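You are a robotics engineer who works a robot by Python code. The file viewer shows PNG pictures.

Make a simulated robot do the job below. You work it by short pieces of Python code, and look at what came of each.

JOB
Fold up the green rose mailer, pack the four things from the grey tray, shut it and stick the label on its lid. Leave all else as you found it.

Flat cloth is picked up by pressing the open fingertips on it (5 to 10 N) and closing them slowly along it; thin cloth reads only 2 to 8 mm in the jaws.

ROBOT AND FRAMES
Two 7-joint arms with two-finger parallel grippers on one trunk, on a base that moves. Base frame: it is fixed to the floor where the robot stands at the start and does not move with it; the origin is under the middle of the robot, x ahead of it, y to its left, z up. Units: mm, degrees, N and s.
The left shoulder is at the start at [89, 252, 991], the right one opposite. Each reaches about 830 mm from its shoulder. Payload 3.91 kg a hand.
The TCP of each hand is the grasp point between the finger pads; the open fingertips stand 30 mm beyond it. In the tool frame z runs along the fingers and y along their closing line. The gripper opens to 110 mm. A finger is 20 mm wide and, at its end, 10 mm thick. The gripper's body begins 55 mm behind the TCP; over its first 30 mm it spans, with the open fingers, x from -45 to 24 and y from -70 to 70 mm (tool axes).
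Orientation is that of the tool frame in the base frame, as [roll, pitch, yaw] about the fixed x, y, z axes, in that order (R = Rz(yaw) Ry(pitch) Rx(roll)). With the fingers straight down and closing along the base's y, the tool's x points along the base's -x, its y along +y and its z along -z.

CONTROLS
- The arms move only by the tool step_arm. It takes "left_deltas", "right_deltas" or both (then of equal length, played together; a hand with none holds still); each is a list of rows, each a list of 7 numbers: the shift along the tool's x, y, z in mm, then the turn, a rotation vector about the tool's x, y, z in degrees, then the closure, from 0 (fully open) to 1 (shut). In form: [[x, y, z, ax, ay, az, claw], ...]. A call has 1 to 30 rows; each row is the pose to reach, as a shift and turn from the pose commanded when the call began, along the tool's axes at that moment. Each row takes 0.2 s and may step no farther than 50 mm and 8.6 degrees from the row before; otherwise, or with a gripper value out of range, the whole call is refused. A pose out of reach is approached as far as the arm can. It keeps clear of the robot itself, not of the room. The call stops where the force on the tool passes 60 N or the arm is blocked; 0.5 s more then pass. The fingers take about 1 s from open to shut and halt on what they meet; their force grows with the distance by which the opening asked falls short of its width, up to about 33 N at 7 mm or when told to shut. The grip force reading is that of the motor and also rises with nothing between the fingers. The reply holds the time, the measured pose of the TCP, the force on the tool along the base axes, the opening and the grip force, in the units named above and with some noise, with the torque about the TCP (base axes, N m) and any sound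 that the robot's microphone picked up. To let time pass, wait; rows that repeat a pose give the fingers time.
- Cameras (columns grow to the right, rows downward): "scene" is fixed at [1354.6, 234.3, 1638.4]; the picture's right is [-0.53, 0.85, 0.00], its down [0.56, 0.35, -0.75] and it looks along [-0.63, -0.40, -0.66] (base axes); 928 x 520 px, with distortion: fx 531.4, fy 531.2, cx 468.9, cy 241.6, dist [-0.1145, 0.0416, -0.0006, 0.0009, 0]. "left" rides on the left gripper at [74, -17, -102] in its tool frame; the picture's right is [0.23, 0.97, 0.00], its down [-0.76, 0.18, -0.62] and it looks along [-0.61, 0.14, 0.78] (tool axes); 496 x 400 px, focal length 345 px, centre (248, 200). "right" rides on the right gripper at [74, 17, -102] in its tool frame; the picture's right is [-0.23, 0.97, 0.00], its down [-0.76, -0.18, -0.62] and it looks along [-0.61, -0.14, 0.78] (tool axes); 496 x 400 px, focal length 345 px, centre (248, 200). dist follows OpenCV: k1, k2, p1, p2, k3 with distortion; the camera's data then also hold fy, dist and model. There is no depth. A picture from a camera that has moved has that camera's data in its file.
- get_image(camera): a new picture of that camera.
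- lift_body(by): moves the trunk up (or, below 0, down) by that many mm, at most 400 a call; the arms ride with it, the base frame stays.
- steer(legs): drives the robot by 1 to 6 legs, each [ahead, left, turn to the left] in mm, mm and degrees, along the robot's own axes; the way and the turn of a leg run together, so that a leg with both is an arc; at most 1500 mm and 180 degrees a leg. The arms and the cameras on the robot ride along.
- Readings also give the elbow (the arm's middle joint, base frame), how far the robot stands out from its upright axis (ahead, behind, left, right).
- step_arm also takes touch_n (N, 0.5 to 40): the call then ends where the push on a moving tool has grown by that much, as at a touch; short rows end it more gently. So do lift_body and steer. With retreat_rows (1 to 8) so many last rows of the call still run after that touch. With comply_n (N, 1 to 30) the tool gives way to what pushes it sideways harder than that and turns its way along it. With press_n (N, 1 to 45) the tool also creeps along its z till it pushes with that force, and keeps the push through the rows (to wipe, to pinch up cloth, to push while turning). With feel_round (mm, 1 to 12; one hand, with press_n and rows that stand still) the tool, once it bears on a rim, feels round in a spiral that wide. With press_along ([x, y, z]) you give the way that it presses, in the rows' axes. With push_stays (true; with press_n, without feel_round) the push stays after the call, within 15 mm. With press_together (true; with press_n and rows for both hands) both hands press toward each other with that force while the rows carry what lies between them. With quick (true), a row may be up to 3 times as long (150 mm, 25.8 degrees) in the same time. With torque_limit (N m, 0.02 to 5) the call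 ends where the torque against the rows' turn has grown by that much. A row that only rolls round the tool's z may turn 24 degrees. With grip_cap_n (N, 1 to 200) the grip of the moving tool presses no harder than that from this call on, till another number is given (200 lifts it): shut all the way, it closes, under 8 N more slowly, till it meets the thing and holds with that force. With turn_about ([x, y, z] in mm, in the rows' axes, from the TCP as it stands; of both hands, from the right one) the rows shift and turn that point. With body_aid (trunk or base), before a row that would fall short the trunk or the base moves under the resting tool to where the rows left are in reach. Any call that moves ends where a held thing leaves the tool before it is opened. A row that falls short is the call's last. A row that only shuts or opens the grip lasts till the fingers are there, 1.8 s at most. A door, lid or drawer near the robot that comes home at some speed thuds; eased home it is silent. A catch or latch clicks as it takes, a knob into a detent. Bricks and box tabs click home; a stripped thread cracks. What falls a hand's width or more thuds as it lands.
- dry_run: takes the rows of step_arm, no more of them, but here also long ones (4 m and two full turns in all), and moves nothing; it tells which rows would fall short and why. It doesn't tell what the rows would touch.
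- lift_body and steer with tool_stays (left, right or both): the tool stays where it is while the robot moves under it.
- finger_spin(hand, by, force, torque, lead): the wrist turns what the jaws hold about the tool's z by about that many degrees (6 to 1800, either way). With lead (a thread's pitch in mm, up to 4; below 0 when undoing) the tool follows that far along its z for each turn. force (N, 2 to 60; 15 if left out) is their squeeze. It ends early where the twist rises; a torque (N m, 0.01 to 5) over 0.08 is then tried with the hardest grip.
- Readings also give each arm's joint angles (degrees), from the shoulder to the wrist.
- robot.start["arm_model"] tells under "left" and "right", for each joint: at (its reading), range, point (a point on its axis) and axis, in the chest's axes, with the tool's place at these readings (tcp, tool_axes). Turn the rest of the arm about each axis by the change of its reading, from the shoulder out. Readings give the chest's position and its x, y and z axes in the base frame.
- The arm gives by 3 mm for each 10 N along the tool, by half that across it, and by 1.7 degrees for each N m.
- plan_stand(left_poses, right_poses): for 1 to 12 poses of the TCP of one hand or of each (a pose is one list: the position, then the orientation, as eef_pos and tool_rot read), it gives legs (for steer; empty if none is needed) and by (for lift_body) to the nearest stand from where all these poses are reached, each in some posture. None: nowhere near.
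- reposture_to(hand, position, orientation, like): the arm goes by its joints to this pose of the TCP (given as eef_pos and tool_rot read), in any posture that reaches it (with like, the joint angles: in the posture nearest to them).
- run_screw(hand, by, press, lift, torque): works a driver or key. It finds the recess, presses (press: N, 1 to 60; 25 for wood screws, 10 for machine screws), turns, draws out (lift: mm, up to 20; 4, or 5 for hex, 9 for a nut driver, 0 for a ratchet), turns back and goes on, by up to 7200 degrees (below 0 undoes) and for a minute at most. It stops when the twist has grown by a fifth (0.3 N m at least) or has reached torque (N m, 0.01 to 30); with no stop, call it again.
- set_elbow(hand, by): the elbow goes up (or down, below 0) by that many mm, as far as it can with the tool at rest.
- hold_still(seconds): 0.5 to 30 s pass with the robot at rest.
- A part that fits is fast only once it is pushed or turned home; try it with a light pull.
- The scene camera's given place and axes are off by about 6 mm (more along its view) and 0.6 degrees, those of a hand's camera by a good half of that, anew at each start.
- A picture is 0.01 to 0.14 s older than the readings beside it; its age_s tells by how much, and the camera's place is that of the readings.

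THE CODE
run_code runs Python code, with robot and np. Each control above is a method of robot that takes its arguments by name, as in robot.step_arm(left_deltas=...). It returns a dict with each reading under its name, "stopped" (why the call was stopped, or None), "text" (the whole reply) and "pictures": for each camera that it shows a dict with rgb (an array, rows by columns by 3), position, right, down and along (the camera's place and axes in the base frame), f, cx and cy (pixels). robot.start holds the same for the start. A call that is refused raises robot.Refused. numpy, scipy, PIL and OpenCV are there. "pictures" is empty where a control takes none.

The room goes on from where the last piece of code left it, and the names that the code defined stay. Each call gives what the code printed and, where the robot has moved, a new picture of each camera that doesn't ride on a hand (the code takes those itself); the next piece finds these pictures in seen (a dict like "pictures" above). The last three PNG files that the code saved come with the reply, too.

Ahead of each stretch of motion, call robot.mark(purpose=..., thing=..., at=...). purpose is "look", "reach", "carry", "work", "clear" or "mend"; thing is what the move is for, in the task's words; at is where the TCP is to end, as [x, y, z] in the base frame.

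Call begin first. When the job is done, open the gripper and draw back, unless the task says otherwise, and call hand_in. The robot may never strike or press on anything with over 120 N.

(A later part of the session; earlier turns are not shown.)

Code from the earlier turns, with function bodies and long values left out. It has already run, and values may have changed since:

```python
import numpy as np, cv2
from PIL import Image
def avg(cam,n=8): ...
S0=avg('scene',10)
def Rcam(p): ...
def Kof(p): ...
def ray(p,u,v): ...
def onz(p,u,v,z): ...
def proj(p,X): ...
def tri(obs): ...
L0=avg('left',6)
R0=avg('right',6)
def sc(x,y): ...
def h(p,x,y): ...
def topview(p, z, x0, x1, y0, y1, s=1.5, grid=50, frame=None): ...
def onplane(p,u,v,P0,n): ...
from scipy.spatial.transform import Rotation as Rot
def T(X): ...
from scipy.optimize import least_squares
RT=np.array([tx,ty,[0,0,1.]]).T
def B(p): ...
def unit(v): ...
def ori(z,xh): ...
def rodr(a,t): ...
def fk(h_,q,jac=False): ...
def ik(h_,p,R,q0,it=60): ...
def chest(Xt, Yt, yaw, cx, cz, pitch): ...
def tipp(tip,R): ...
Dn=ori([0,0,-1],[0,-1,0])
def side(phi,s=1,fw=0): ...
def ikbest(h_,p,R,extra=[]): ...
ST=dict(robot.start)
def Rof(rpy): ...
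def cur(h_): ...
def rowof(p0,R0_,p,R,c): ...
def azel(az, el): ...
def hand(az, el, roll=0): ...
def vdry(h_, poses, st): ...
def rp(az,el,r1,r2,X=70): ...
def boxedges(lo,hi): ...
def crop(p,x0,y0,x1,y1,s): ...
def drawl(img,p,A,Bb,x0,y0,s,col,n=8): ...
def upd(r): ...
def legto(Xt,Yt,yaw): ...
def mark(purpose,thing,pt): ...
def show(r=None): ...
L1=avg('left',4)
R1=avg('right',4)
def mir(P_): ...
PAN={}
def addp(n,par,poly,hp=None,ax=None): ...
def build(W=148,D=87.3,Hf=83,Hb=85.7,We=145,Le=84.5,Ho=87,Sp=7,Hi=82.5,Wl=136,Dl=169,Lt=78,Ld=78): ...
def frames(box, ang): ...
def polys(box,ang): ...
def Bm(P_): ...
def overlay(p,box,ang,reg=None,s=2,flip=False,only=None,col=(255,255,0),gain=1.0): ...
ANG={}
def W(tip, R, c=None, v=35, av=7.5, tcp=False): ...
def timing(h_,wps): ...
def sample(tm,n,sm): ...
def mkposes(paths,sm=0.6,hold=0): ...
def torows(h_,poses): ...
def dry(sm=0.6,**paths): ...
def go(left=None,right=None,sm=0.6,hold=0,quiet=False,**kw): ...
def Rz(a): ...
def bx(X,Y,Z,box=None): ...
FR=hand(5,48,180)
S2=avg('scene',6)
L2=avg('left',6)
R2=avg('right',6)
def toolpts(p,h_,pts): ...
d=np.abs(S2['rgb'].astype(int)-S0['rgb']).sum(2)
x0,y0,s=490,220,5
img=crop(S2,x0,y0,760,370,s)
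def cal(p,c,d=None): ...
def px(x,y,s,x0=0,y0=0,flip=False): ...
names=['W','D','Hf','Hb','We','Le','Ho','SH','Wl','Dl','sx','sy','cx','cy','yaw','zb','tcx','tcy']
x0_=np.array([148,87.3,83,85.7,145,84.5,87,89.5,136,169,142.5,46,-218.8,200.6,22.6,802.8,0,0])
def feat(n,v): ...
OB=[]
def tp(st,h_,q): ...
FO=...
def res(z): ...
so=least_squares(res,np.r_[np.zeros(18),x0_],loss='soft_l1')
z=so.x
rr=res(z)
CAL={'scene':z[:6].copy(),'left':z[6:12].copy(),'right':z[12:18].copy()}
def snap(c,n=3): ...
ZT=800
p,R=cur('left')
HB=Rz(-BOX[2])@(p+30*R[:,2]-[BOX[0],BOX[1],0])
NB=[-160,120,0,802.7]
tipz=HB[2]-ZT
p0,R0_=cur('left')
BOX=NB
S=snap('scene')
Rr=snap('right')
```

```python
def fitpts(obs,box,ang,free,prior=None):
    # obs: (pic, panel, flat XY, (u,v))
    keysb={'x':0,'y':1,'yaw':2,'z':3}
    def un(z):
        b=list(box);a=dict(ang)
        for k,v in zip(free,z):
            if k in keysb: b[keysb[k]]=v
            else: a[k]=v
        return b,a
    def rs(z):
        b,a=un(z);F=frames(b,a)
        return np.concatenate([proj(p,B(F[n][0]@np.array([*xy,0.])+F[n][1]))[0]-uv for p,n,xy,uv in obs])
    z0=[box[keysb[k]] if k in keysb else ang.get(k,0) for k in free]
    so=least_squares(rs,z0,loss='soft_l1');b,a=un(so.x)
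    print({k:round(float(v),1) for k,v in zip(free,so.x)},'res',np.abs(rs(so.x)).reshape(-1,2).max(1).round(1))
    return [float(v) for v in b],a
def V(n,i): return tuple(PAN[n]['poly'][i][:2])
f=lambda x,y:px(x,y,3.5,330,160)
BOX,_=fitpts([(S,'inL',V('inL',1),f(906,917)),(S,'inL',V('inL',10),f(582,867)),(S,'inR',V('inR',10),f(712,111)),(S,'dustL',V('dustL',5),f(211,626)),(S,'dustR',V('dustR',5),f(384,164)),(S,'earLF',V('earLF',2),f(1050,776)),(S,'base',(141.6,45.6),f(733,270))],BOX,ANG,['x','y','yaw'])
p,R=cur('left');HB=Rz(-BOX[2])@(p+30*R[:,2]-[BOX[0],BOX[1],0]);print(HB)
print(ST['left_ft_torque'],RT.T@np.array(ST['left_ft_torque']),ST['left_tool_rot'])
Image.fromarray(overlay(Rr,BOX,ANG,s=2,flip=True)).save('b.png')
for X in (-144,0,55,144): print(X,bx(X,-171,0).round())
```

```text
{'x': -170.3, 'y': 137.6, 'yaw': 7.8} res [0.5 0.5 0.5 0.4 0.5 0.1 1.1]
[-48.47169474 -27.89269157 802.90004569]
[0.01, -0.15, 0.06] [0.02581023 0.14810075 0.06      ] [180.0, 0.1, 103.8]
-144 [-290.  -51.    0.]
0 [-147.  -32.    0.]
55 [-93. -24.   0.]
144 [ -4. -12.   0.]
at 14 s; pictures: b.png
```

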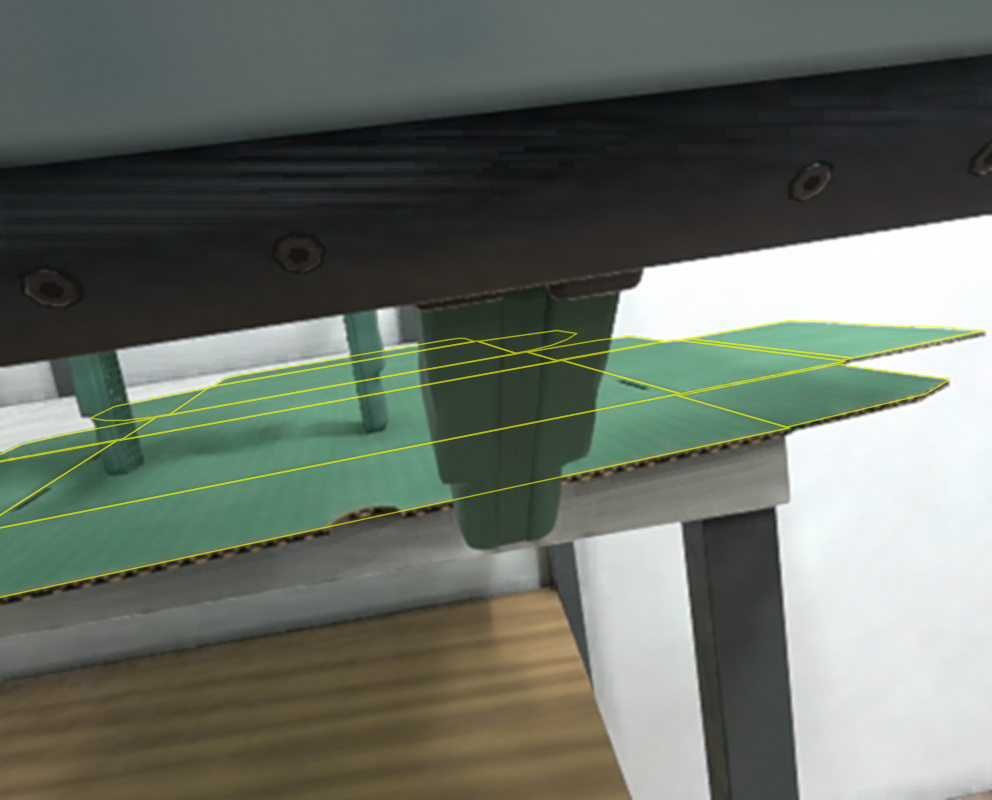

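```python
NB=[-157,112,0,802.7]
p0,R0_=cur('left')
mark('work','green rose mailer',bx(HB[0],HB[1],ZT+33,NB))
r=go(left=[dict(p=p0,R=R0_,c=None,v=10,av=5,t=2),W(bx(HB[0],HB[1],2.9,NB),Rz(-8.5)@R0_,v=5,av=1.6)],sm=0.5,hold=2,press_n=19,push_stays=True)
S=snap('scene');Rr=snap('right')
Image.fromarray(overlay(S,NB,ANG,(330,160,700,440),3.5)).save('a.png')
Image.fromarray(overlay(Rr,NB,ANG,s=2,flip=True)).save('b.png')
```

```text
left tcp [-206.    82.5  831.7] tip [-206.    82.8    1.7] z [-0.    0.01 -1.  ] F [-3.   5.5 19.1] w 110.0 g 0.2 q [ 132   15  -93   79  -85   90 -127]
right tcp [-106.1 -108.6  840.2] tip [-107.9  -88.6   17.8] z [-0.06  0.66 -0.75] F [-0.1 -0.2  0.6] w 0.1 g 23.6 q [ 140   14 -101  142 -122   99  -54]
t 16.5 ['left_mean force: [4.18, -4.05, 19.18]', 'left_still pressing with: 19', 'right_mean force: [0.06, -0.32, 0.15]', "left joints allow a turn about the tool's z of: [40.0, -300.0]"]
at 17 s; pictures: scene, a.png, b.png
```

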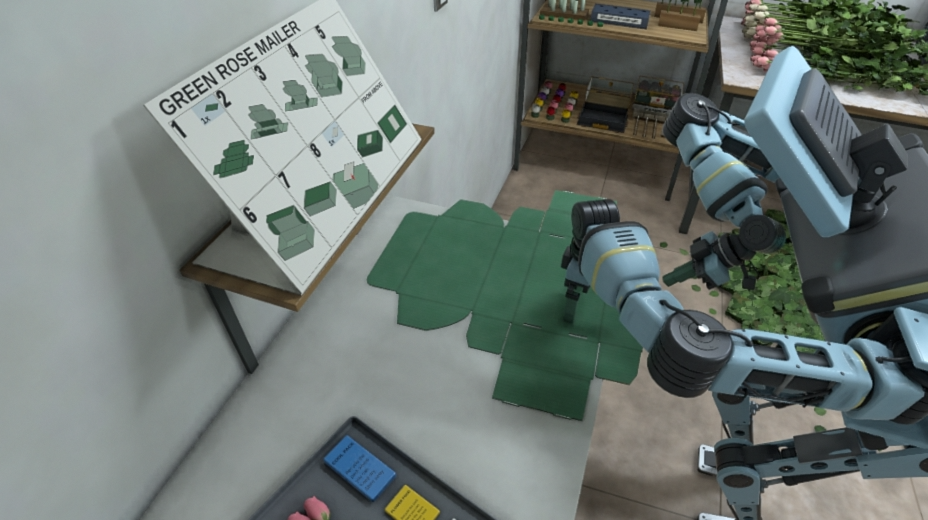

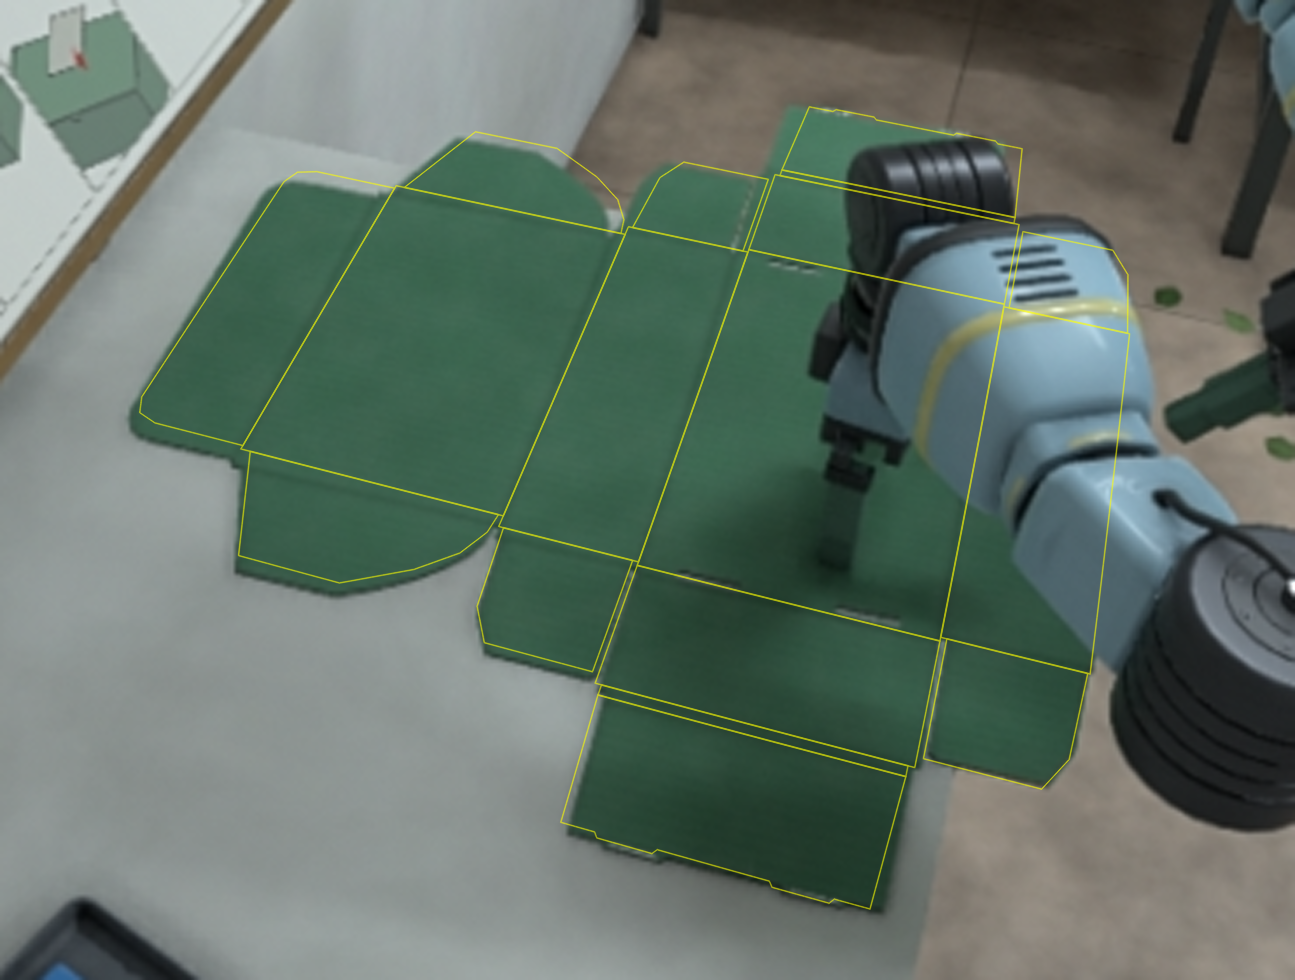

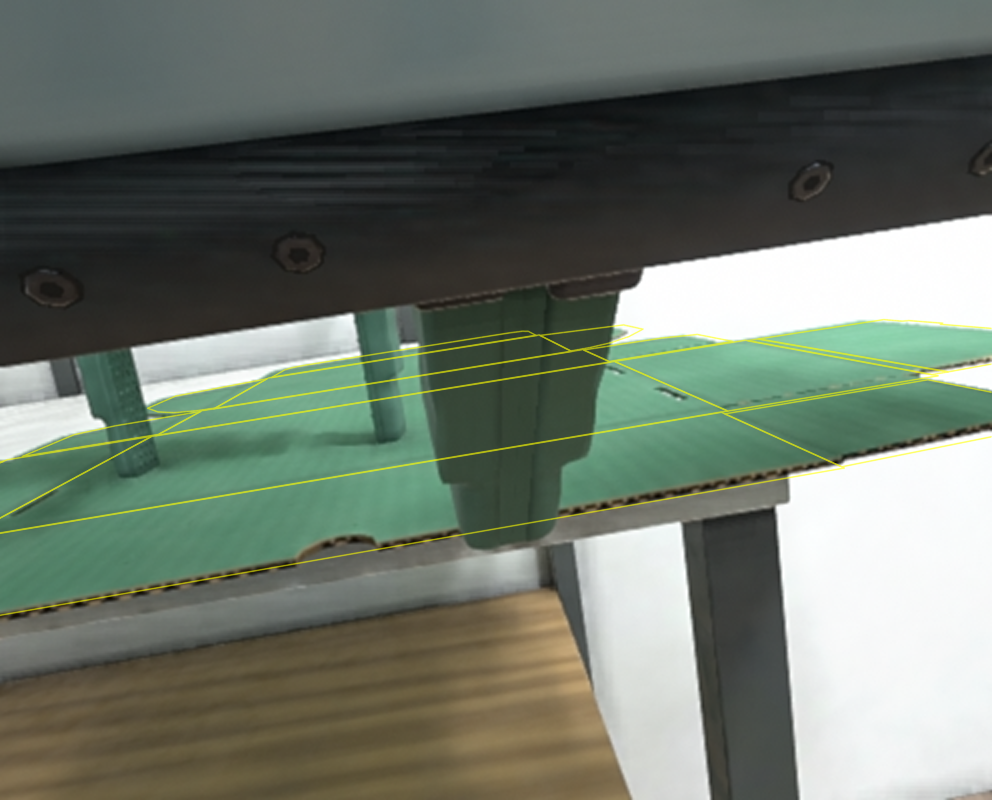

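```python
BOX,_=fitpts([(S,'inL',V('inL',1),f(884,909)),(S,'inL',V('inL',10),f(567,831)),(S,'inR',V('inR',10),f(790,106)),(S,'dustL',V('dustL',5),f(236,571)),(S,'dustR',V('dustR',5),f(459,139)),(S,'earLF',V('earLF',2),f(1046,787)),(S,'base',(141.6,45.6),f(793,266))],BOX,ANG,['x','y','yaw'])
p,R=cur('left');HB=Rz(-BOX[2])@(p+30*R[:,2]-[BOX[0],BOX[1],0]);print(HB)
TH=2.7
def ppos(n,th,xy,off=0,ang=None,box=None):
    a=dict(ANG if ang is None else ang);a[n]=th;R,t=frames(BOX if box is None else box,a)[n]
    return R@np.array([xy[0],xy[1],off])+t-[0,0,ZT],R[:,2]
def tipat(n,th,xy,R,w=0,ang=None,gap=0):
    # closed fingertip whose foremost corner lies on the panel's outer face at flat place xy
    c,nn=ppos(n,th,xy,-TH-gap,ang)
    sx,sy=nn@R[:,0],nn@R[:,1]
    return c-R[:,0]*9*np.clip(sx*4,-1,1)-R[:,1]*(w/2+8)*np.clip(sy*4,-1,1)
fxy=(52,-87.6-62)
arc=[W(tipat('front',th,fxy,FR),FR,v=14) for th in list(range(-20,108,8))+[110]]
pre=[W((-108,-76,-22),FR,v=25),W((-108,-58,-40),FR,v=20)]
for w in pre+arc[:3]+arc[-2:]: print((w['p']+30*FR[:,2]-[0,0,ZT]).round(1))
mark('work','front wall of the mailer',arc[-1]['p'])
r=go(right=pre+arc,sm=0.5,hold=3)
print([l for l in r['text'].split('\n') if 'torque' in l])
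S=snap('scene');Rr=snap('right');
a=dict(front=110)
Image.fromarray(overlay(S,BOX,a,(330,160,700,440),3.5)).save('a.png')
Image.fromarray(overlay(Rr,BOX,a,s=2,flip=True)).save('b.png')
```

```text
{'x': -158.8, 'y': 115.8, 'yaw': 1.7} res [0.7 0.6 0.1 0.4 0.5 0.4 0.4]
[-48.23062287 -31.54440352 801.701188  ]
[-108.  -76.  -22.]
[-108.  -58.  -40.]
[-101.2  -34.1  -27.1]
[-101.4  -36.9  -18.9]
[-101.6  -38.5  -10.3]
[-105.6   31.1   58.2]
[-105.9   41.6   55.9]
left tcp [-205.9   82.4  831.7] tip [-205.9   82.7    1.7] z [ 0.    0.01 -1.  ] F [-2.7  5.6 18.4] w 110.1 g 0.1 q [ 132   15  -93   79  -85   90 -127]
right tcp [-102.6   21.4  881.4] tip [-104.3   41.3   59. ] z [-0.05  0.66 -0.75] F [ 0.7 -3.5 -1. ] w 0.1 g 23.2 q [ 144   24 -101  123 -120   84  -79]
t 20.2 ['left_mean force: [4.11, -4.79, 18.48]', 'left_still pressing with: 19', 'right_mean force: [-1.35, 4.23, -1.27]', "right joints allow a turn about the tool's z of: [280.0, -100.0]"]
['left_ft_torque: [0.01, -0.16, 0.28]', 'right_ft_torque: [0.12, 0.04, -0.01]']
at 20 s; pictures: scene, a.png, b.png
```

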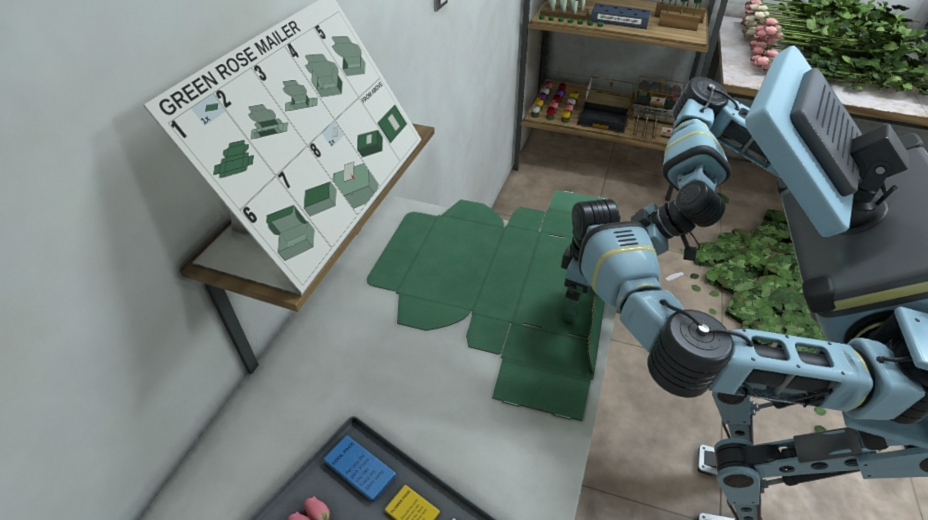

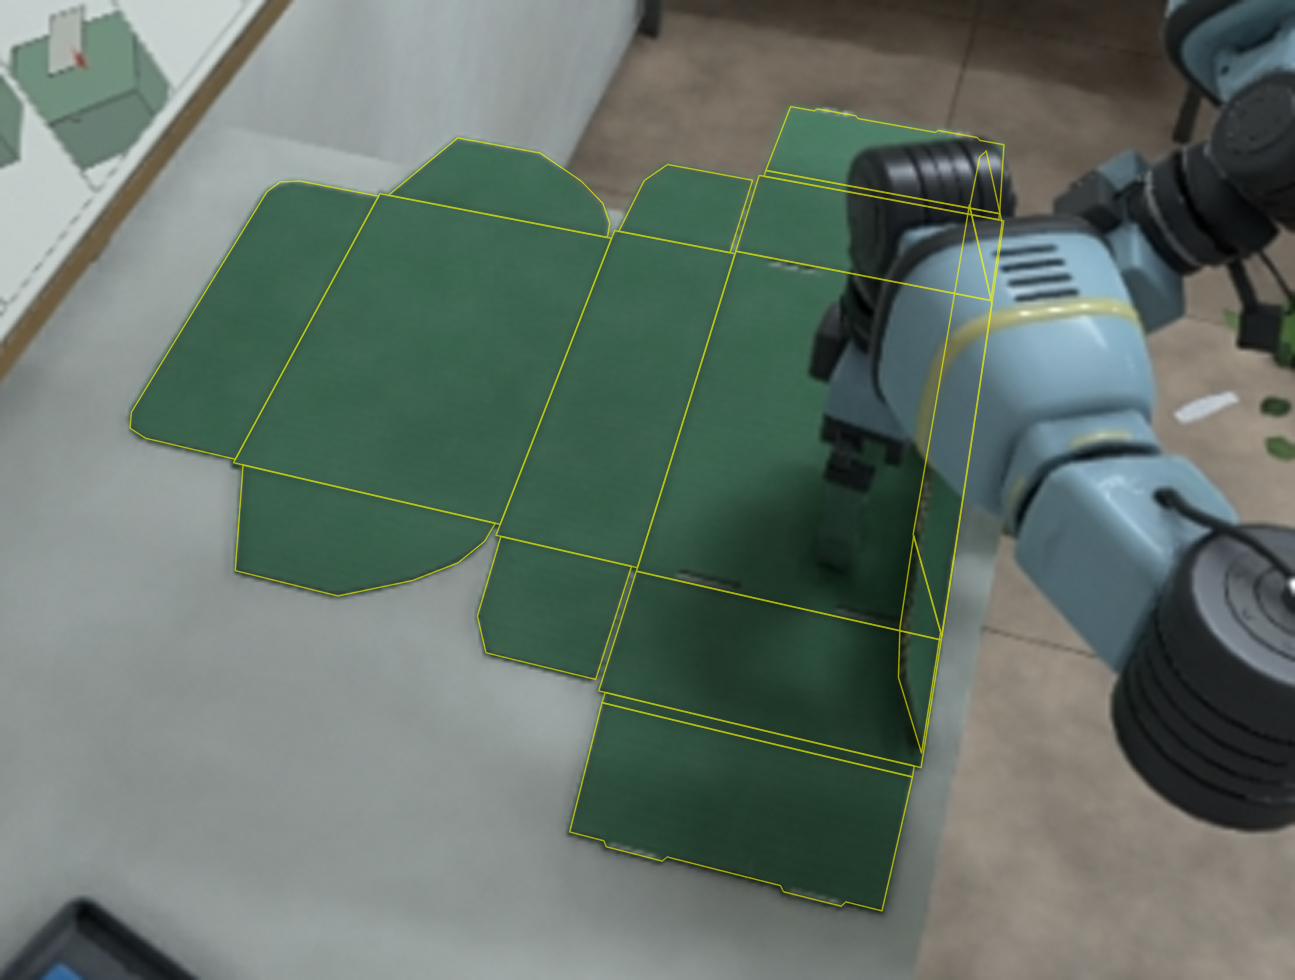

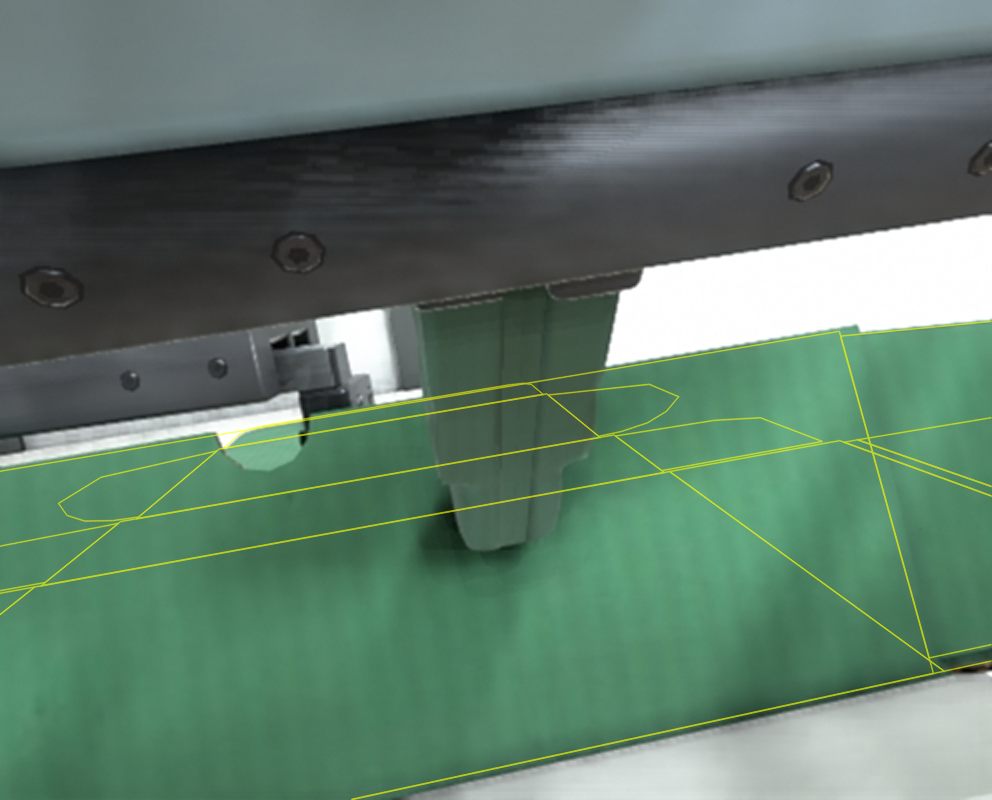

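```python
mark('clear','front wall of the mailer',W(tipat('front',68,fxy,FR),FR)['p'])
r=go(right=[W(tipat('front',th,fxy,FR),FR,v=12) for th in (100,90,80,68)],sm=0.3,hold=2)
S=snap('scene');Rr=snap('right');
a=dict(front=90)
Image.fromarray(overlay(S,BOX,a,(520,280,680,420),8,only=['front','earLF','outL'])).save('a.png')
Image.fromarray(overlay(Rr,BOX,a,s=2,flip=True,only=['front','earRF'])).save('b.png')
```

```text
left tcp [-205.9   82.4  831.7] tip [-205.9   82.7    1.7] z [ 0.    0.01 -1.  ] F [-2.6  5.1 17.9] w 110.1 g 0.0 q [ 132   15  -93   79  -85   90 -127]
right tcp [-103.6  -21.4  871.9] tip [-105.6   -1.3   49.7] z [-0.07  0.67 -0.74] F [ 0.  -2.4 -0.3] w 0.1 g 23.2 q [ 144   22 -101  130 -121   88  -72]
t 22.2 ['left_mean force: [3.88, -4.21, 18.15]', 'left_still pressing with: 19', 'right_mean force: [-0.29, 0.91, -0.24]', "right joints allow a turn about the tool's z of: [260.0, -110.0]"]
at 22 s; pictures: scene, a.png, b.png
```

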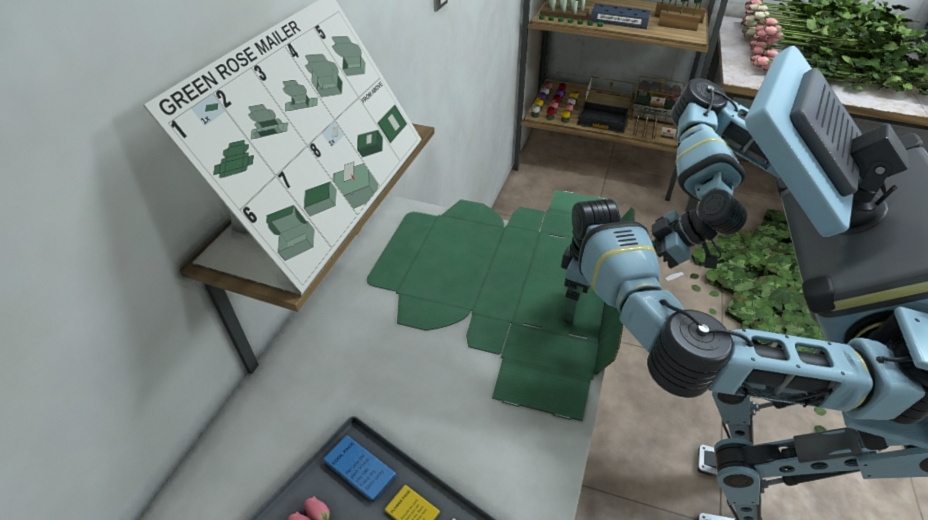

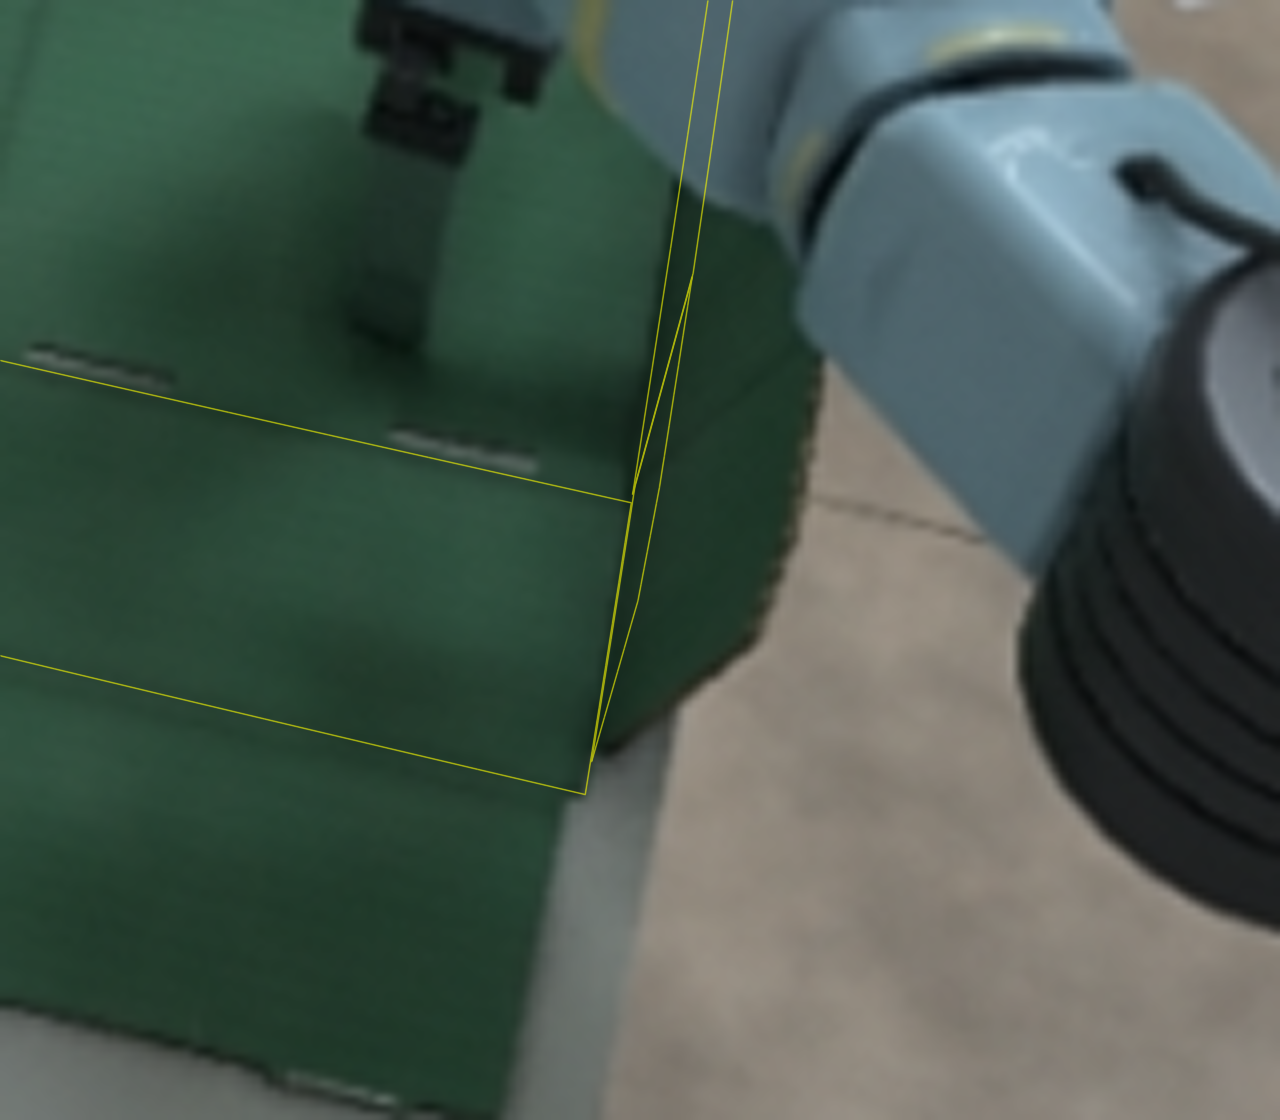

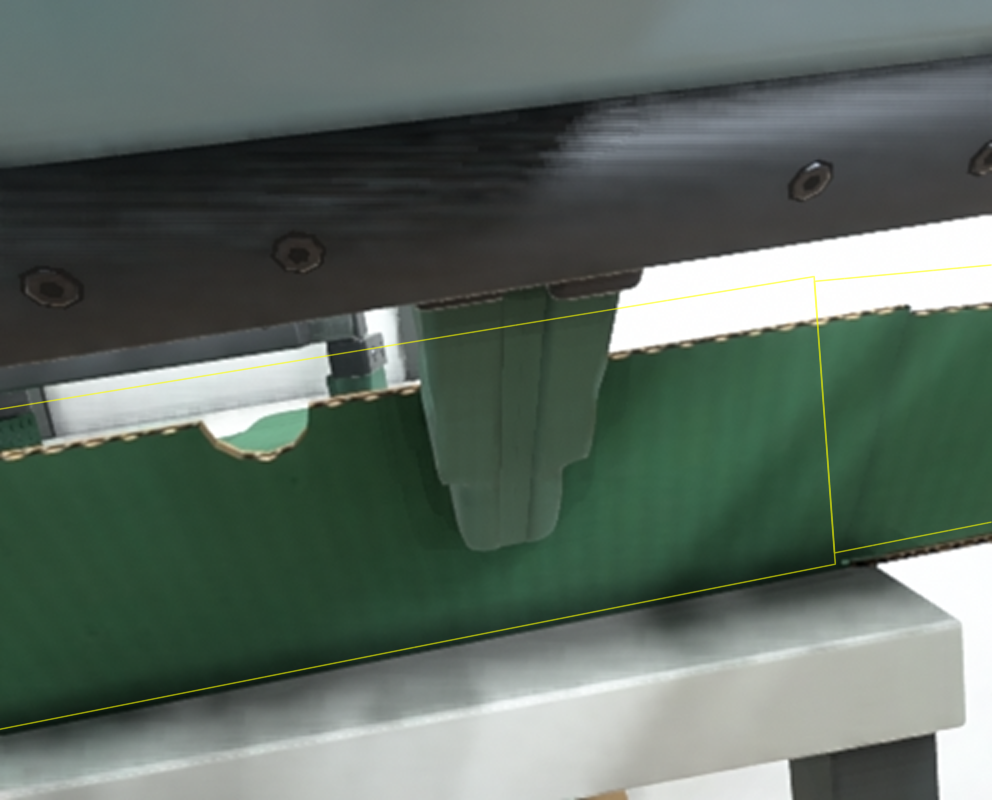

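```python
fxy=(62,-87.6-62)
RL=Rz(BOX[2])@Dn
mark('reach','base of the mailer',bx(-62,-2,ZT+33))
p0,R0_=cur('left')
r=go(left=[dict(p=p0+[0,0,1],R=R0_,c=None,v=10,av=5,t=1),W(bx(-50,-28,11),R0_,v=10),W(bx(-62,-2,10),RL,v=15),W(bx(-62,-2,4.5),RL,v=6)],
     right=[W(tipat('front',50,fxy,FR),FR,v=20),W(tipat('front',42,fxy,FR),FR,v=3)],sm=0.3,quiet=True)
p0,R0_=cur('left')
r=go(left=[dict(p=p0,R=R0_,c=None,v=10,av=5,t=3)],press_n=16,push_stays=True)
S=snap('scene');Rr=snap('right');
a=dict(front=53)
Image.fromarray(overlay(S,BOX,a,(520,280,680,420),8,only=['front','earLF','outL'])).save('a.png')
Image.fromarray(overlay(Rr,BOX,a,s=2,flip=True,only=['front','earRF'])).save('b.png')
```

```text
left tcp [-218.9  108.2  832.4] tip [-218.9  108.     2.4] z [ 0.   -0.01 -1.  ] F [-0.1 -6.5 15.9] w 109.7 g 0.1 q [ 132   14  -93   72  -84   90 -124]
right tcp [-92.4 -46.2 860.5] tip [-93.8 -26.2  38.2] z [-0.05  0.67 -0.74] F [-0.1 -0.8 -0.5] w 0.1 g 23.4 q [ 144   23 -103  135 -122   90  -67]
t 24.4 ['left_mean force: [-1.0, 5.29, 15.2]', 'left_still pressing with: 16', 'right_mean force: [0.06, 0.05, 0.16]', "left joints allow a turn about the tool's z of: [40.0, -300.0]"]
at 24 s; pictures: scene, a.png, b.png
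```

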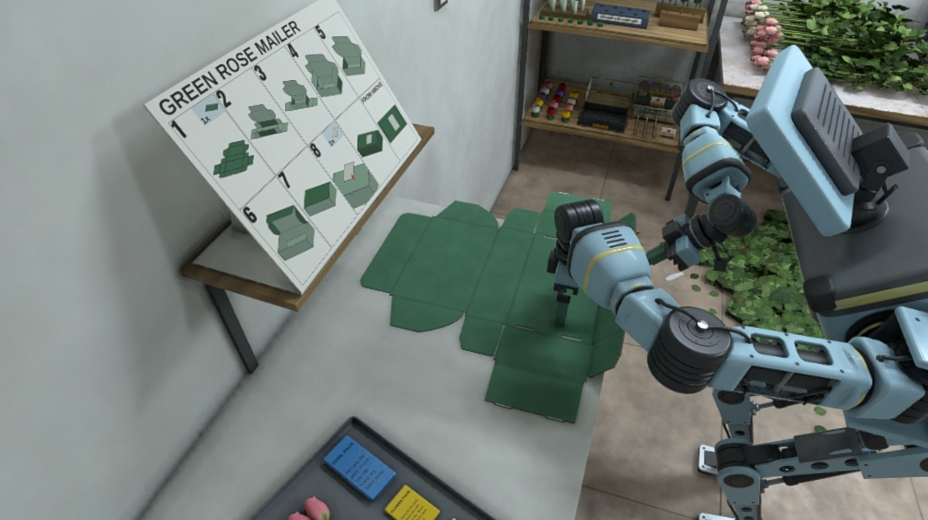

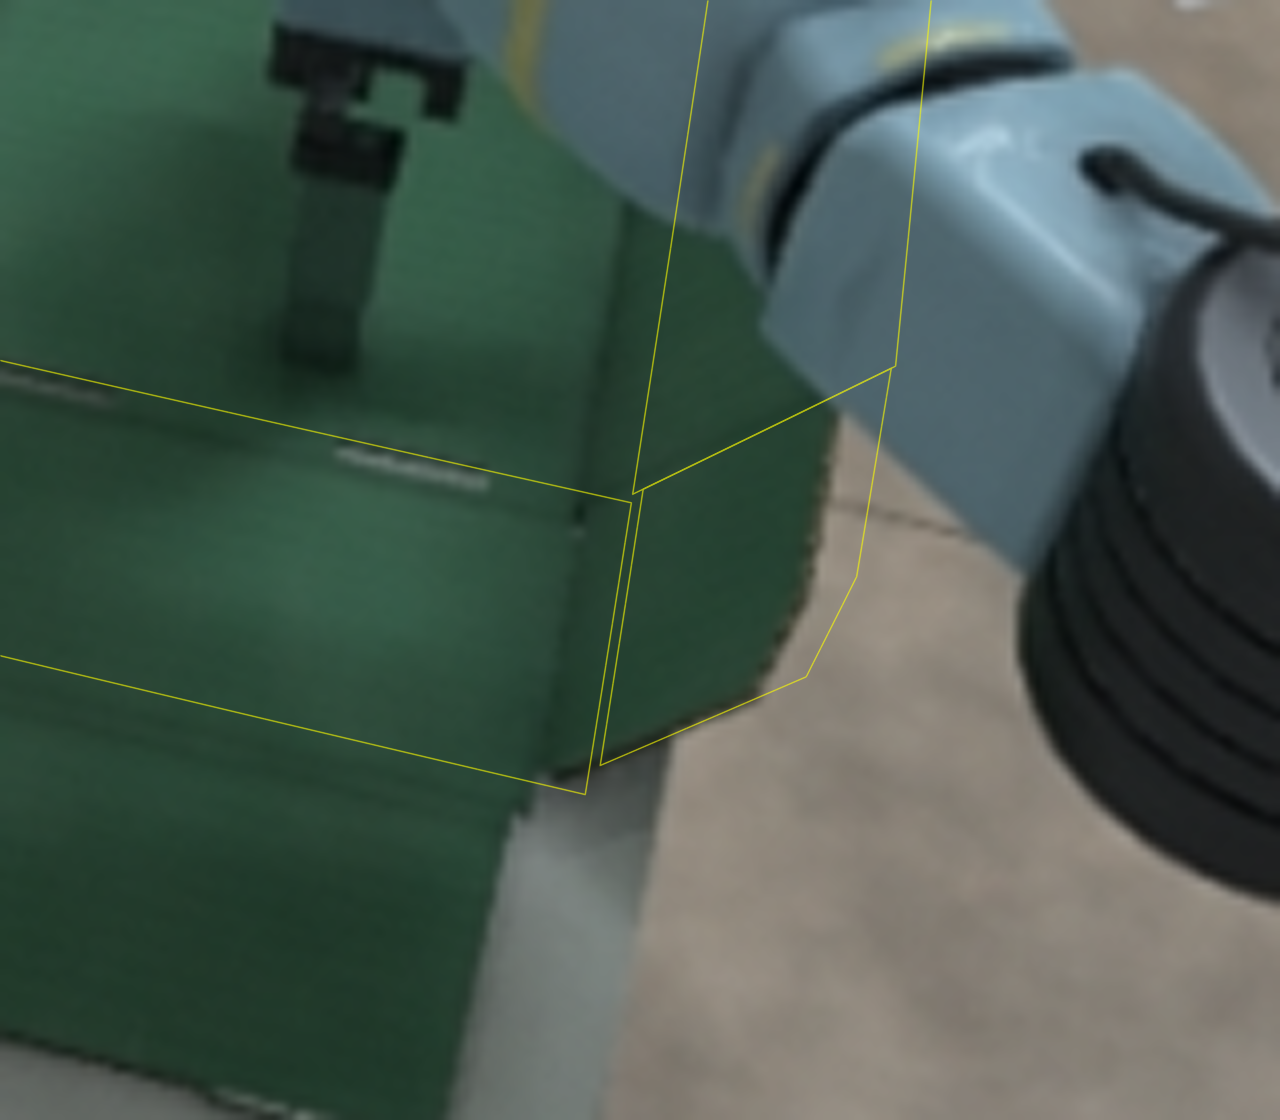

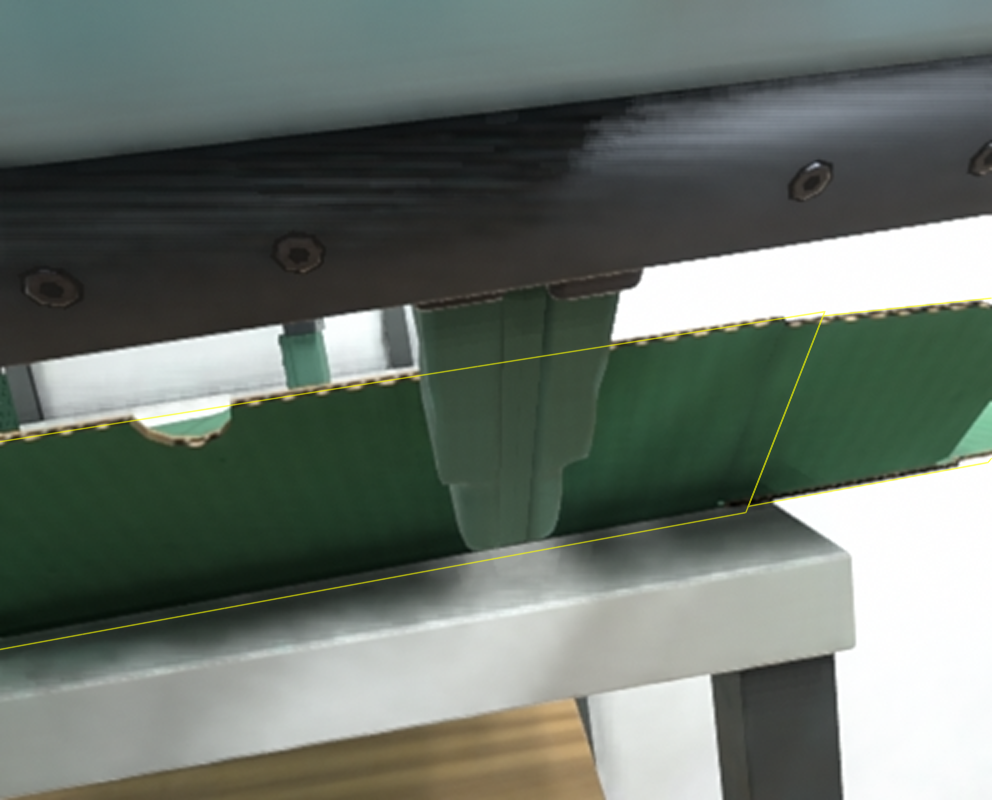

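```python
def cmd(h_):
    p,R=cur(h_);F=RT.T@np.array(ST.get(h_+'_mean force') if ST.get('_hasmean') else ST[h_+'_contact_force'])
    if np.linalg.norm(F)<2.5: return p,R
    Ft=R.T@F;return p-R@(Ft*[.15,.15,.3]),R
def torows(h_,poses):
    p0,R0_=cmd(h_) if USECMD else cur(h_);return [[float(v) for v in rowof(p0,R0_,p,R,c)] for p,R,c in poses]
USECMD=False
def green(p):
    a=p['rgb'].astype(float)+8;return cv2.GaussianBlur((2*a[...,1]-a[...,0]-a[...,2])/a.sum(2),(0,0),0.6)
from scipy.ndimage import map_coordinates
def edgefit(views,box,ang,free,panels,rad=(6,4,2.5,2),thr=0.07,verbose=True):
    # snap the model's free edges to green/not-green borders
    keysb={'x':0,'y':1,'yaw':2,'z':3};b=list(box);a=dict(ang)
    E=[]
    for n in panels:
        Pp=PAN[n]['poly']
        for i in range(len(Pp)):
            A_,B_=Pp[i],Pp[(i+1)%len(Pp)];Ln=np.linalg.norm(B_-A_)
            if Ln<15: continue
            for t in np.linspace(.12,.88,max(2,int(Ln/12))): E.append((n,A_+(B_-A_)*t,(B_-A_)/Ln,Pp.mean(0)))
    G=[green(p) for p in views]
    def pts(b,a,idx,k):
        F=frames(b,a);return Bm(np.array([F[E[i][0]][0]@(E[i][1] if k==0 else E[i][1]+E[i][2] if k==1 else E[i][3])+F[E[i][0]][1] for i in idx]))
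    for rd in rad:
        M=[]
        for p,g in zip(views,G):
            al=range(len(E));u0,u1,uc=[proj(p,pts(b,a,al,k)) for k in range(3)]
            rr=rd*(1 if 'dist' in p else 2.5)
            for i in al:
                if not(8<u0[i,0]<g.shape[1]-8 and 8<u0[i,1]<g.shape[0]-8): continue
                t=unit(u1[i]-u0[i]);nn=np.array([-t[1],t[0]])
                if nn@(u0[i]-uc[i])<0: nn=-nn
                s_=np.arange(-rr-2,rr+2.01,.25);pr=map_coordinates(g,[u0[i,1]+s_*nn[1],u0[i,0]+s_*nn[0]],order=1,mode='nearest')
                d=pr[:-12]-pr[12:];j=d.argmax()
                if d[j]>thr and pr[j]>0.11 and pr[j+12]<0.09 and 0<j<len(d)-1: M.append((p,i,u0[i]+s_[j+6]*nn,nn))
        def un(z):
            b2=list(b);a2=dict(a)
            for k,v in zip(free,z):
                if k in keysb: b2[keysb[k]]=v
                else: a2[k]=v
            return b2,a2
        z0=np.array([b[keysb[k]] if k in keysb else a.get(k,0) for k in free],float)
        def rs(z):
            b2,a2=un(z);out=[]
            for p in views:
                m=[x for x in M if x[0] is p]
                if m: out.append(((proj(p,pts(b2,a2,[x[1] for x in m],0))-np.array([x[2] for x in m]))*np.array([x[3] for x in m])).sum(1)*(1 if 'dist' in p else .4))
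            return np.concatenate(out+[(z-z0)*0.02])
        so=least_squares(rs,z0,loss='cauchy',f_scale=.7);b,a=un(so.x)
    if verbose:
        import collections
        print({k:round(float(v),1) for k,v in zip(free,so.x)},'rms',np.median(np.abs(rs(so.x))).round(2),dict(collections.Counter(E[x[1]][0] for x in M)))
    return [float(v) for v in b],a
ANG={'front':53}
BOX,ANG=edgefit([S,Rr],[-165,128,1.7,802.7],ANG,['x','y','yaw','front'],['inL','outL','earLB','dustL','tuck','dustR','earRB','inR','earLF','front','earRF'])
def holdpos():
    p,R=cur('left');return Rz(-BOX[2])@(p+30*R[:,2]-[BOX[0],BOX[1],ZT])
print(holdpos())
Image.fromarray(overlay(S,BOX,ANG,(330,160,700,440),3.5)).save('a.png')
```

```text
{'x': -168.0, 'y': 127.5, 'yaw': 1.7, 'front': 50.9} rms 0.3 {'inL': 22, 'outL': 1, 'earLB': 12, 'dustL': 33, 'tuck': 49, 'dustR': 19, 'earRB': 12, 'inR': 22, 'earLF': 12, 'earRF': 20, 'front': 22}
[-51.46300232 -18.01673984   2.40114231]
at 24 s; pictures: a.png
```

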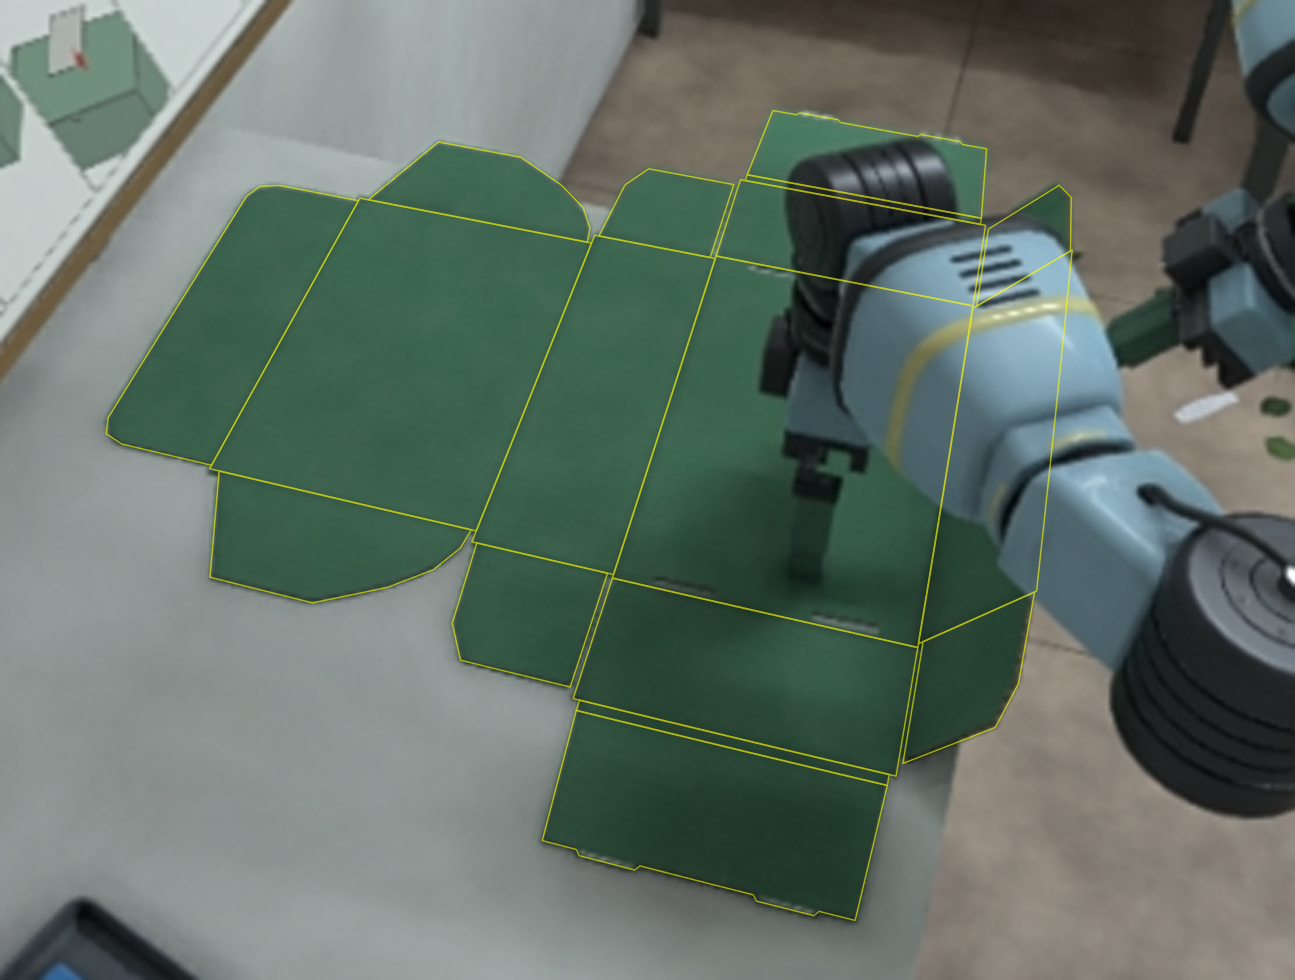

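```python
RL=Rz(BOX[2])@Dn
mark('mend','base of the mailer',bx(-62,1,ZT+33))
p0,R0_=cur('left');h0=holdpos()
r=go(left=[W(bx(h0[0],h0[1]-1,22),RL,v=10),W(bx(-62,1,22),RL,v=14),W(bx(-62,1,12),RL,v=8)],sm=0.3,quiet=True)
r=go(left=[W(bx(-62,1,5),RL,v=4)],press_n=16,push_stays=True,hold=2)
S=snap('scene')
BOX,ANG=edgefit([S],BOX,ANG,['x','y','yaw','front'],['inL','outL','earLB','dustL','tuck','dustR','earRB','inR','earLF','earRF'])
print(holdpos())
```

```text
left tcp [-230.7  126.9  833.6] tip [-230.7  127.3    3.6] z [-0.    0.01 -1.  ] F [-1.9  4.3 16.9] w 109.8 g 0.1 q [ 131   14  -93   68  -85   90 -127]
right tcp [-92.1 -44.4 860. ] tip [-93.6 -24.4  37.7] z [-0.05  0.67 -0.74] F [ 0.  -0.2  0.1] w 0.1 g 23.2 q [ 143   23 -103  135 -122   90  -67]
t 26.6 ['left_mean force: [2.89, -3.47, 12.82]', 'left_still pressing with: 16', 'right_mean force: [0.15, 0.04, -0.39]', "left joints allow a turn about the tool's z of: [40.0, -300.0]"]
{'x': -168.3, 'y': 127.8, 'yaw': 1.7, 'front': 53.2} rms 0.25 {'inL': 22, 'outL': 1, 'earLB': 12, 'dustL': 19, 'tuck': 29, 'dustR': 19, 'earRB': 12, 'inR': 24, 'earLF': 11, 'earRF': 11}
[-62.42253105   1.36466664   3.60164492]
at 27 s; pictures: scene
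```

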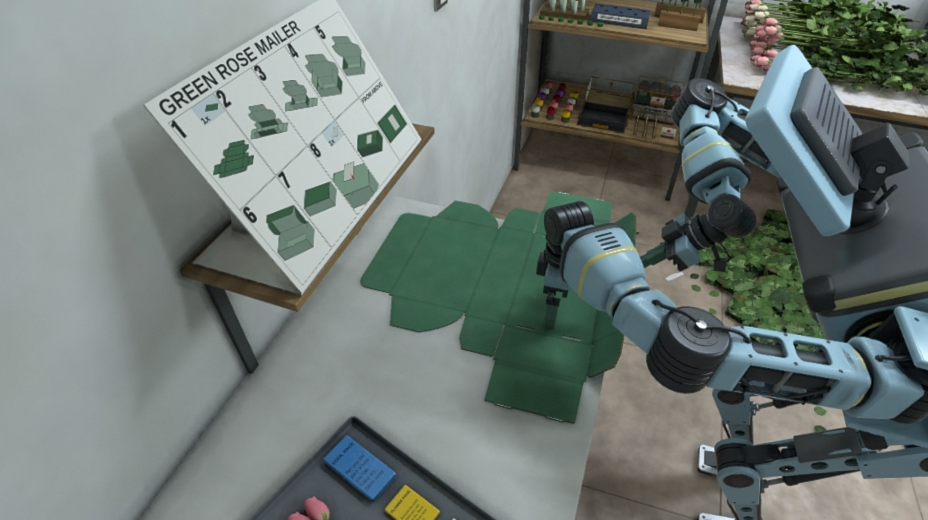

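```python
fxy=(66,-87.6-62)
arc=[W(tipat('front',th,fxy,FR),FR,v=14) for th in list(range(55,146,10))+[148]]
dry(right=arc)
mark('work','front wall of the mailer',arc[-1]['p'])
r=go(right=arc,sm=0.4,hold=4)
S=snap('scene');Rr=snap('right');Ll=snap('left')
_,a=edgefit([S,Rr],BOX,dict(front=144),['front'],['earLF','earRF','front'])
Image.fromarray(overlay(S,BOX,a,(480,280,640,420),8,only=['front','earLF','outL'],gain=1.8)).save('a.png')
Image.fromarray(np.hstack([overlay(Ll,BOX,a,s=1.8,flip=True,only=['front','earLF']),overlay(Rr,BOX,a,s=1.8,flip=True,only=['front','earRF'])])).save('b.png')
```

```text
dry 10 every row is in reach
left tcp [-230.3  126.9  833. ] tip [-230.4  127.2    3. ] z [-0.    0.01 -1.  ] F [-1.7  4.7 15. ] w 109.9 g 0.1 q [ 131   14  -93   68  -85   90 -126]
right tcp [-102.3   76.   864.9] tip [-104.2   96.    42.6] z [-0.06  0.67 -0.74] F [ 2.3 -7.1  3.2] w 0.1 g 24.0 q [ 141   24 -103  113 -123   77  -87]
t 29.5 ['left_mean force: [2.28, -4.51, 15.39]', 'left_still pressing with: 16', 'right_mean force: [-3.96, 6.48, 2.77]', "right joints allow a turn about the tool's z of: [300.0, -100.0]"]
{'front': 144.2} rms 1.63 {'earLF': 4, 'front': 7}
at 30 s; pictures: scene, a.png, b.png
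```

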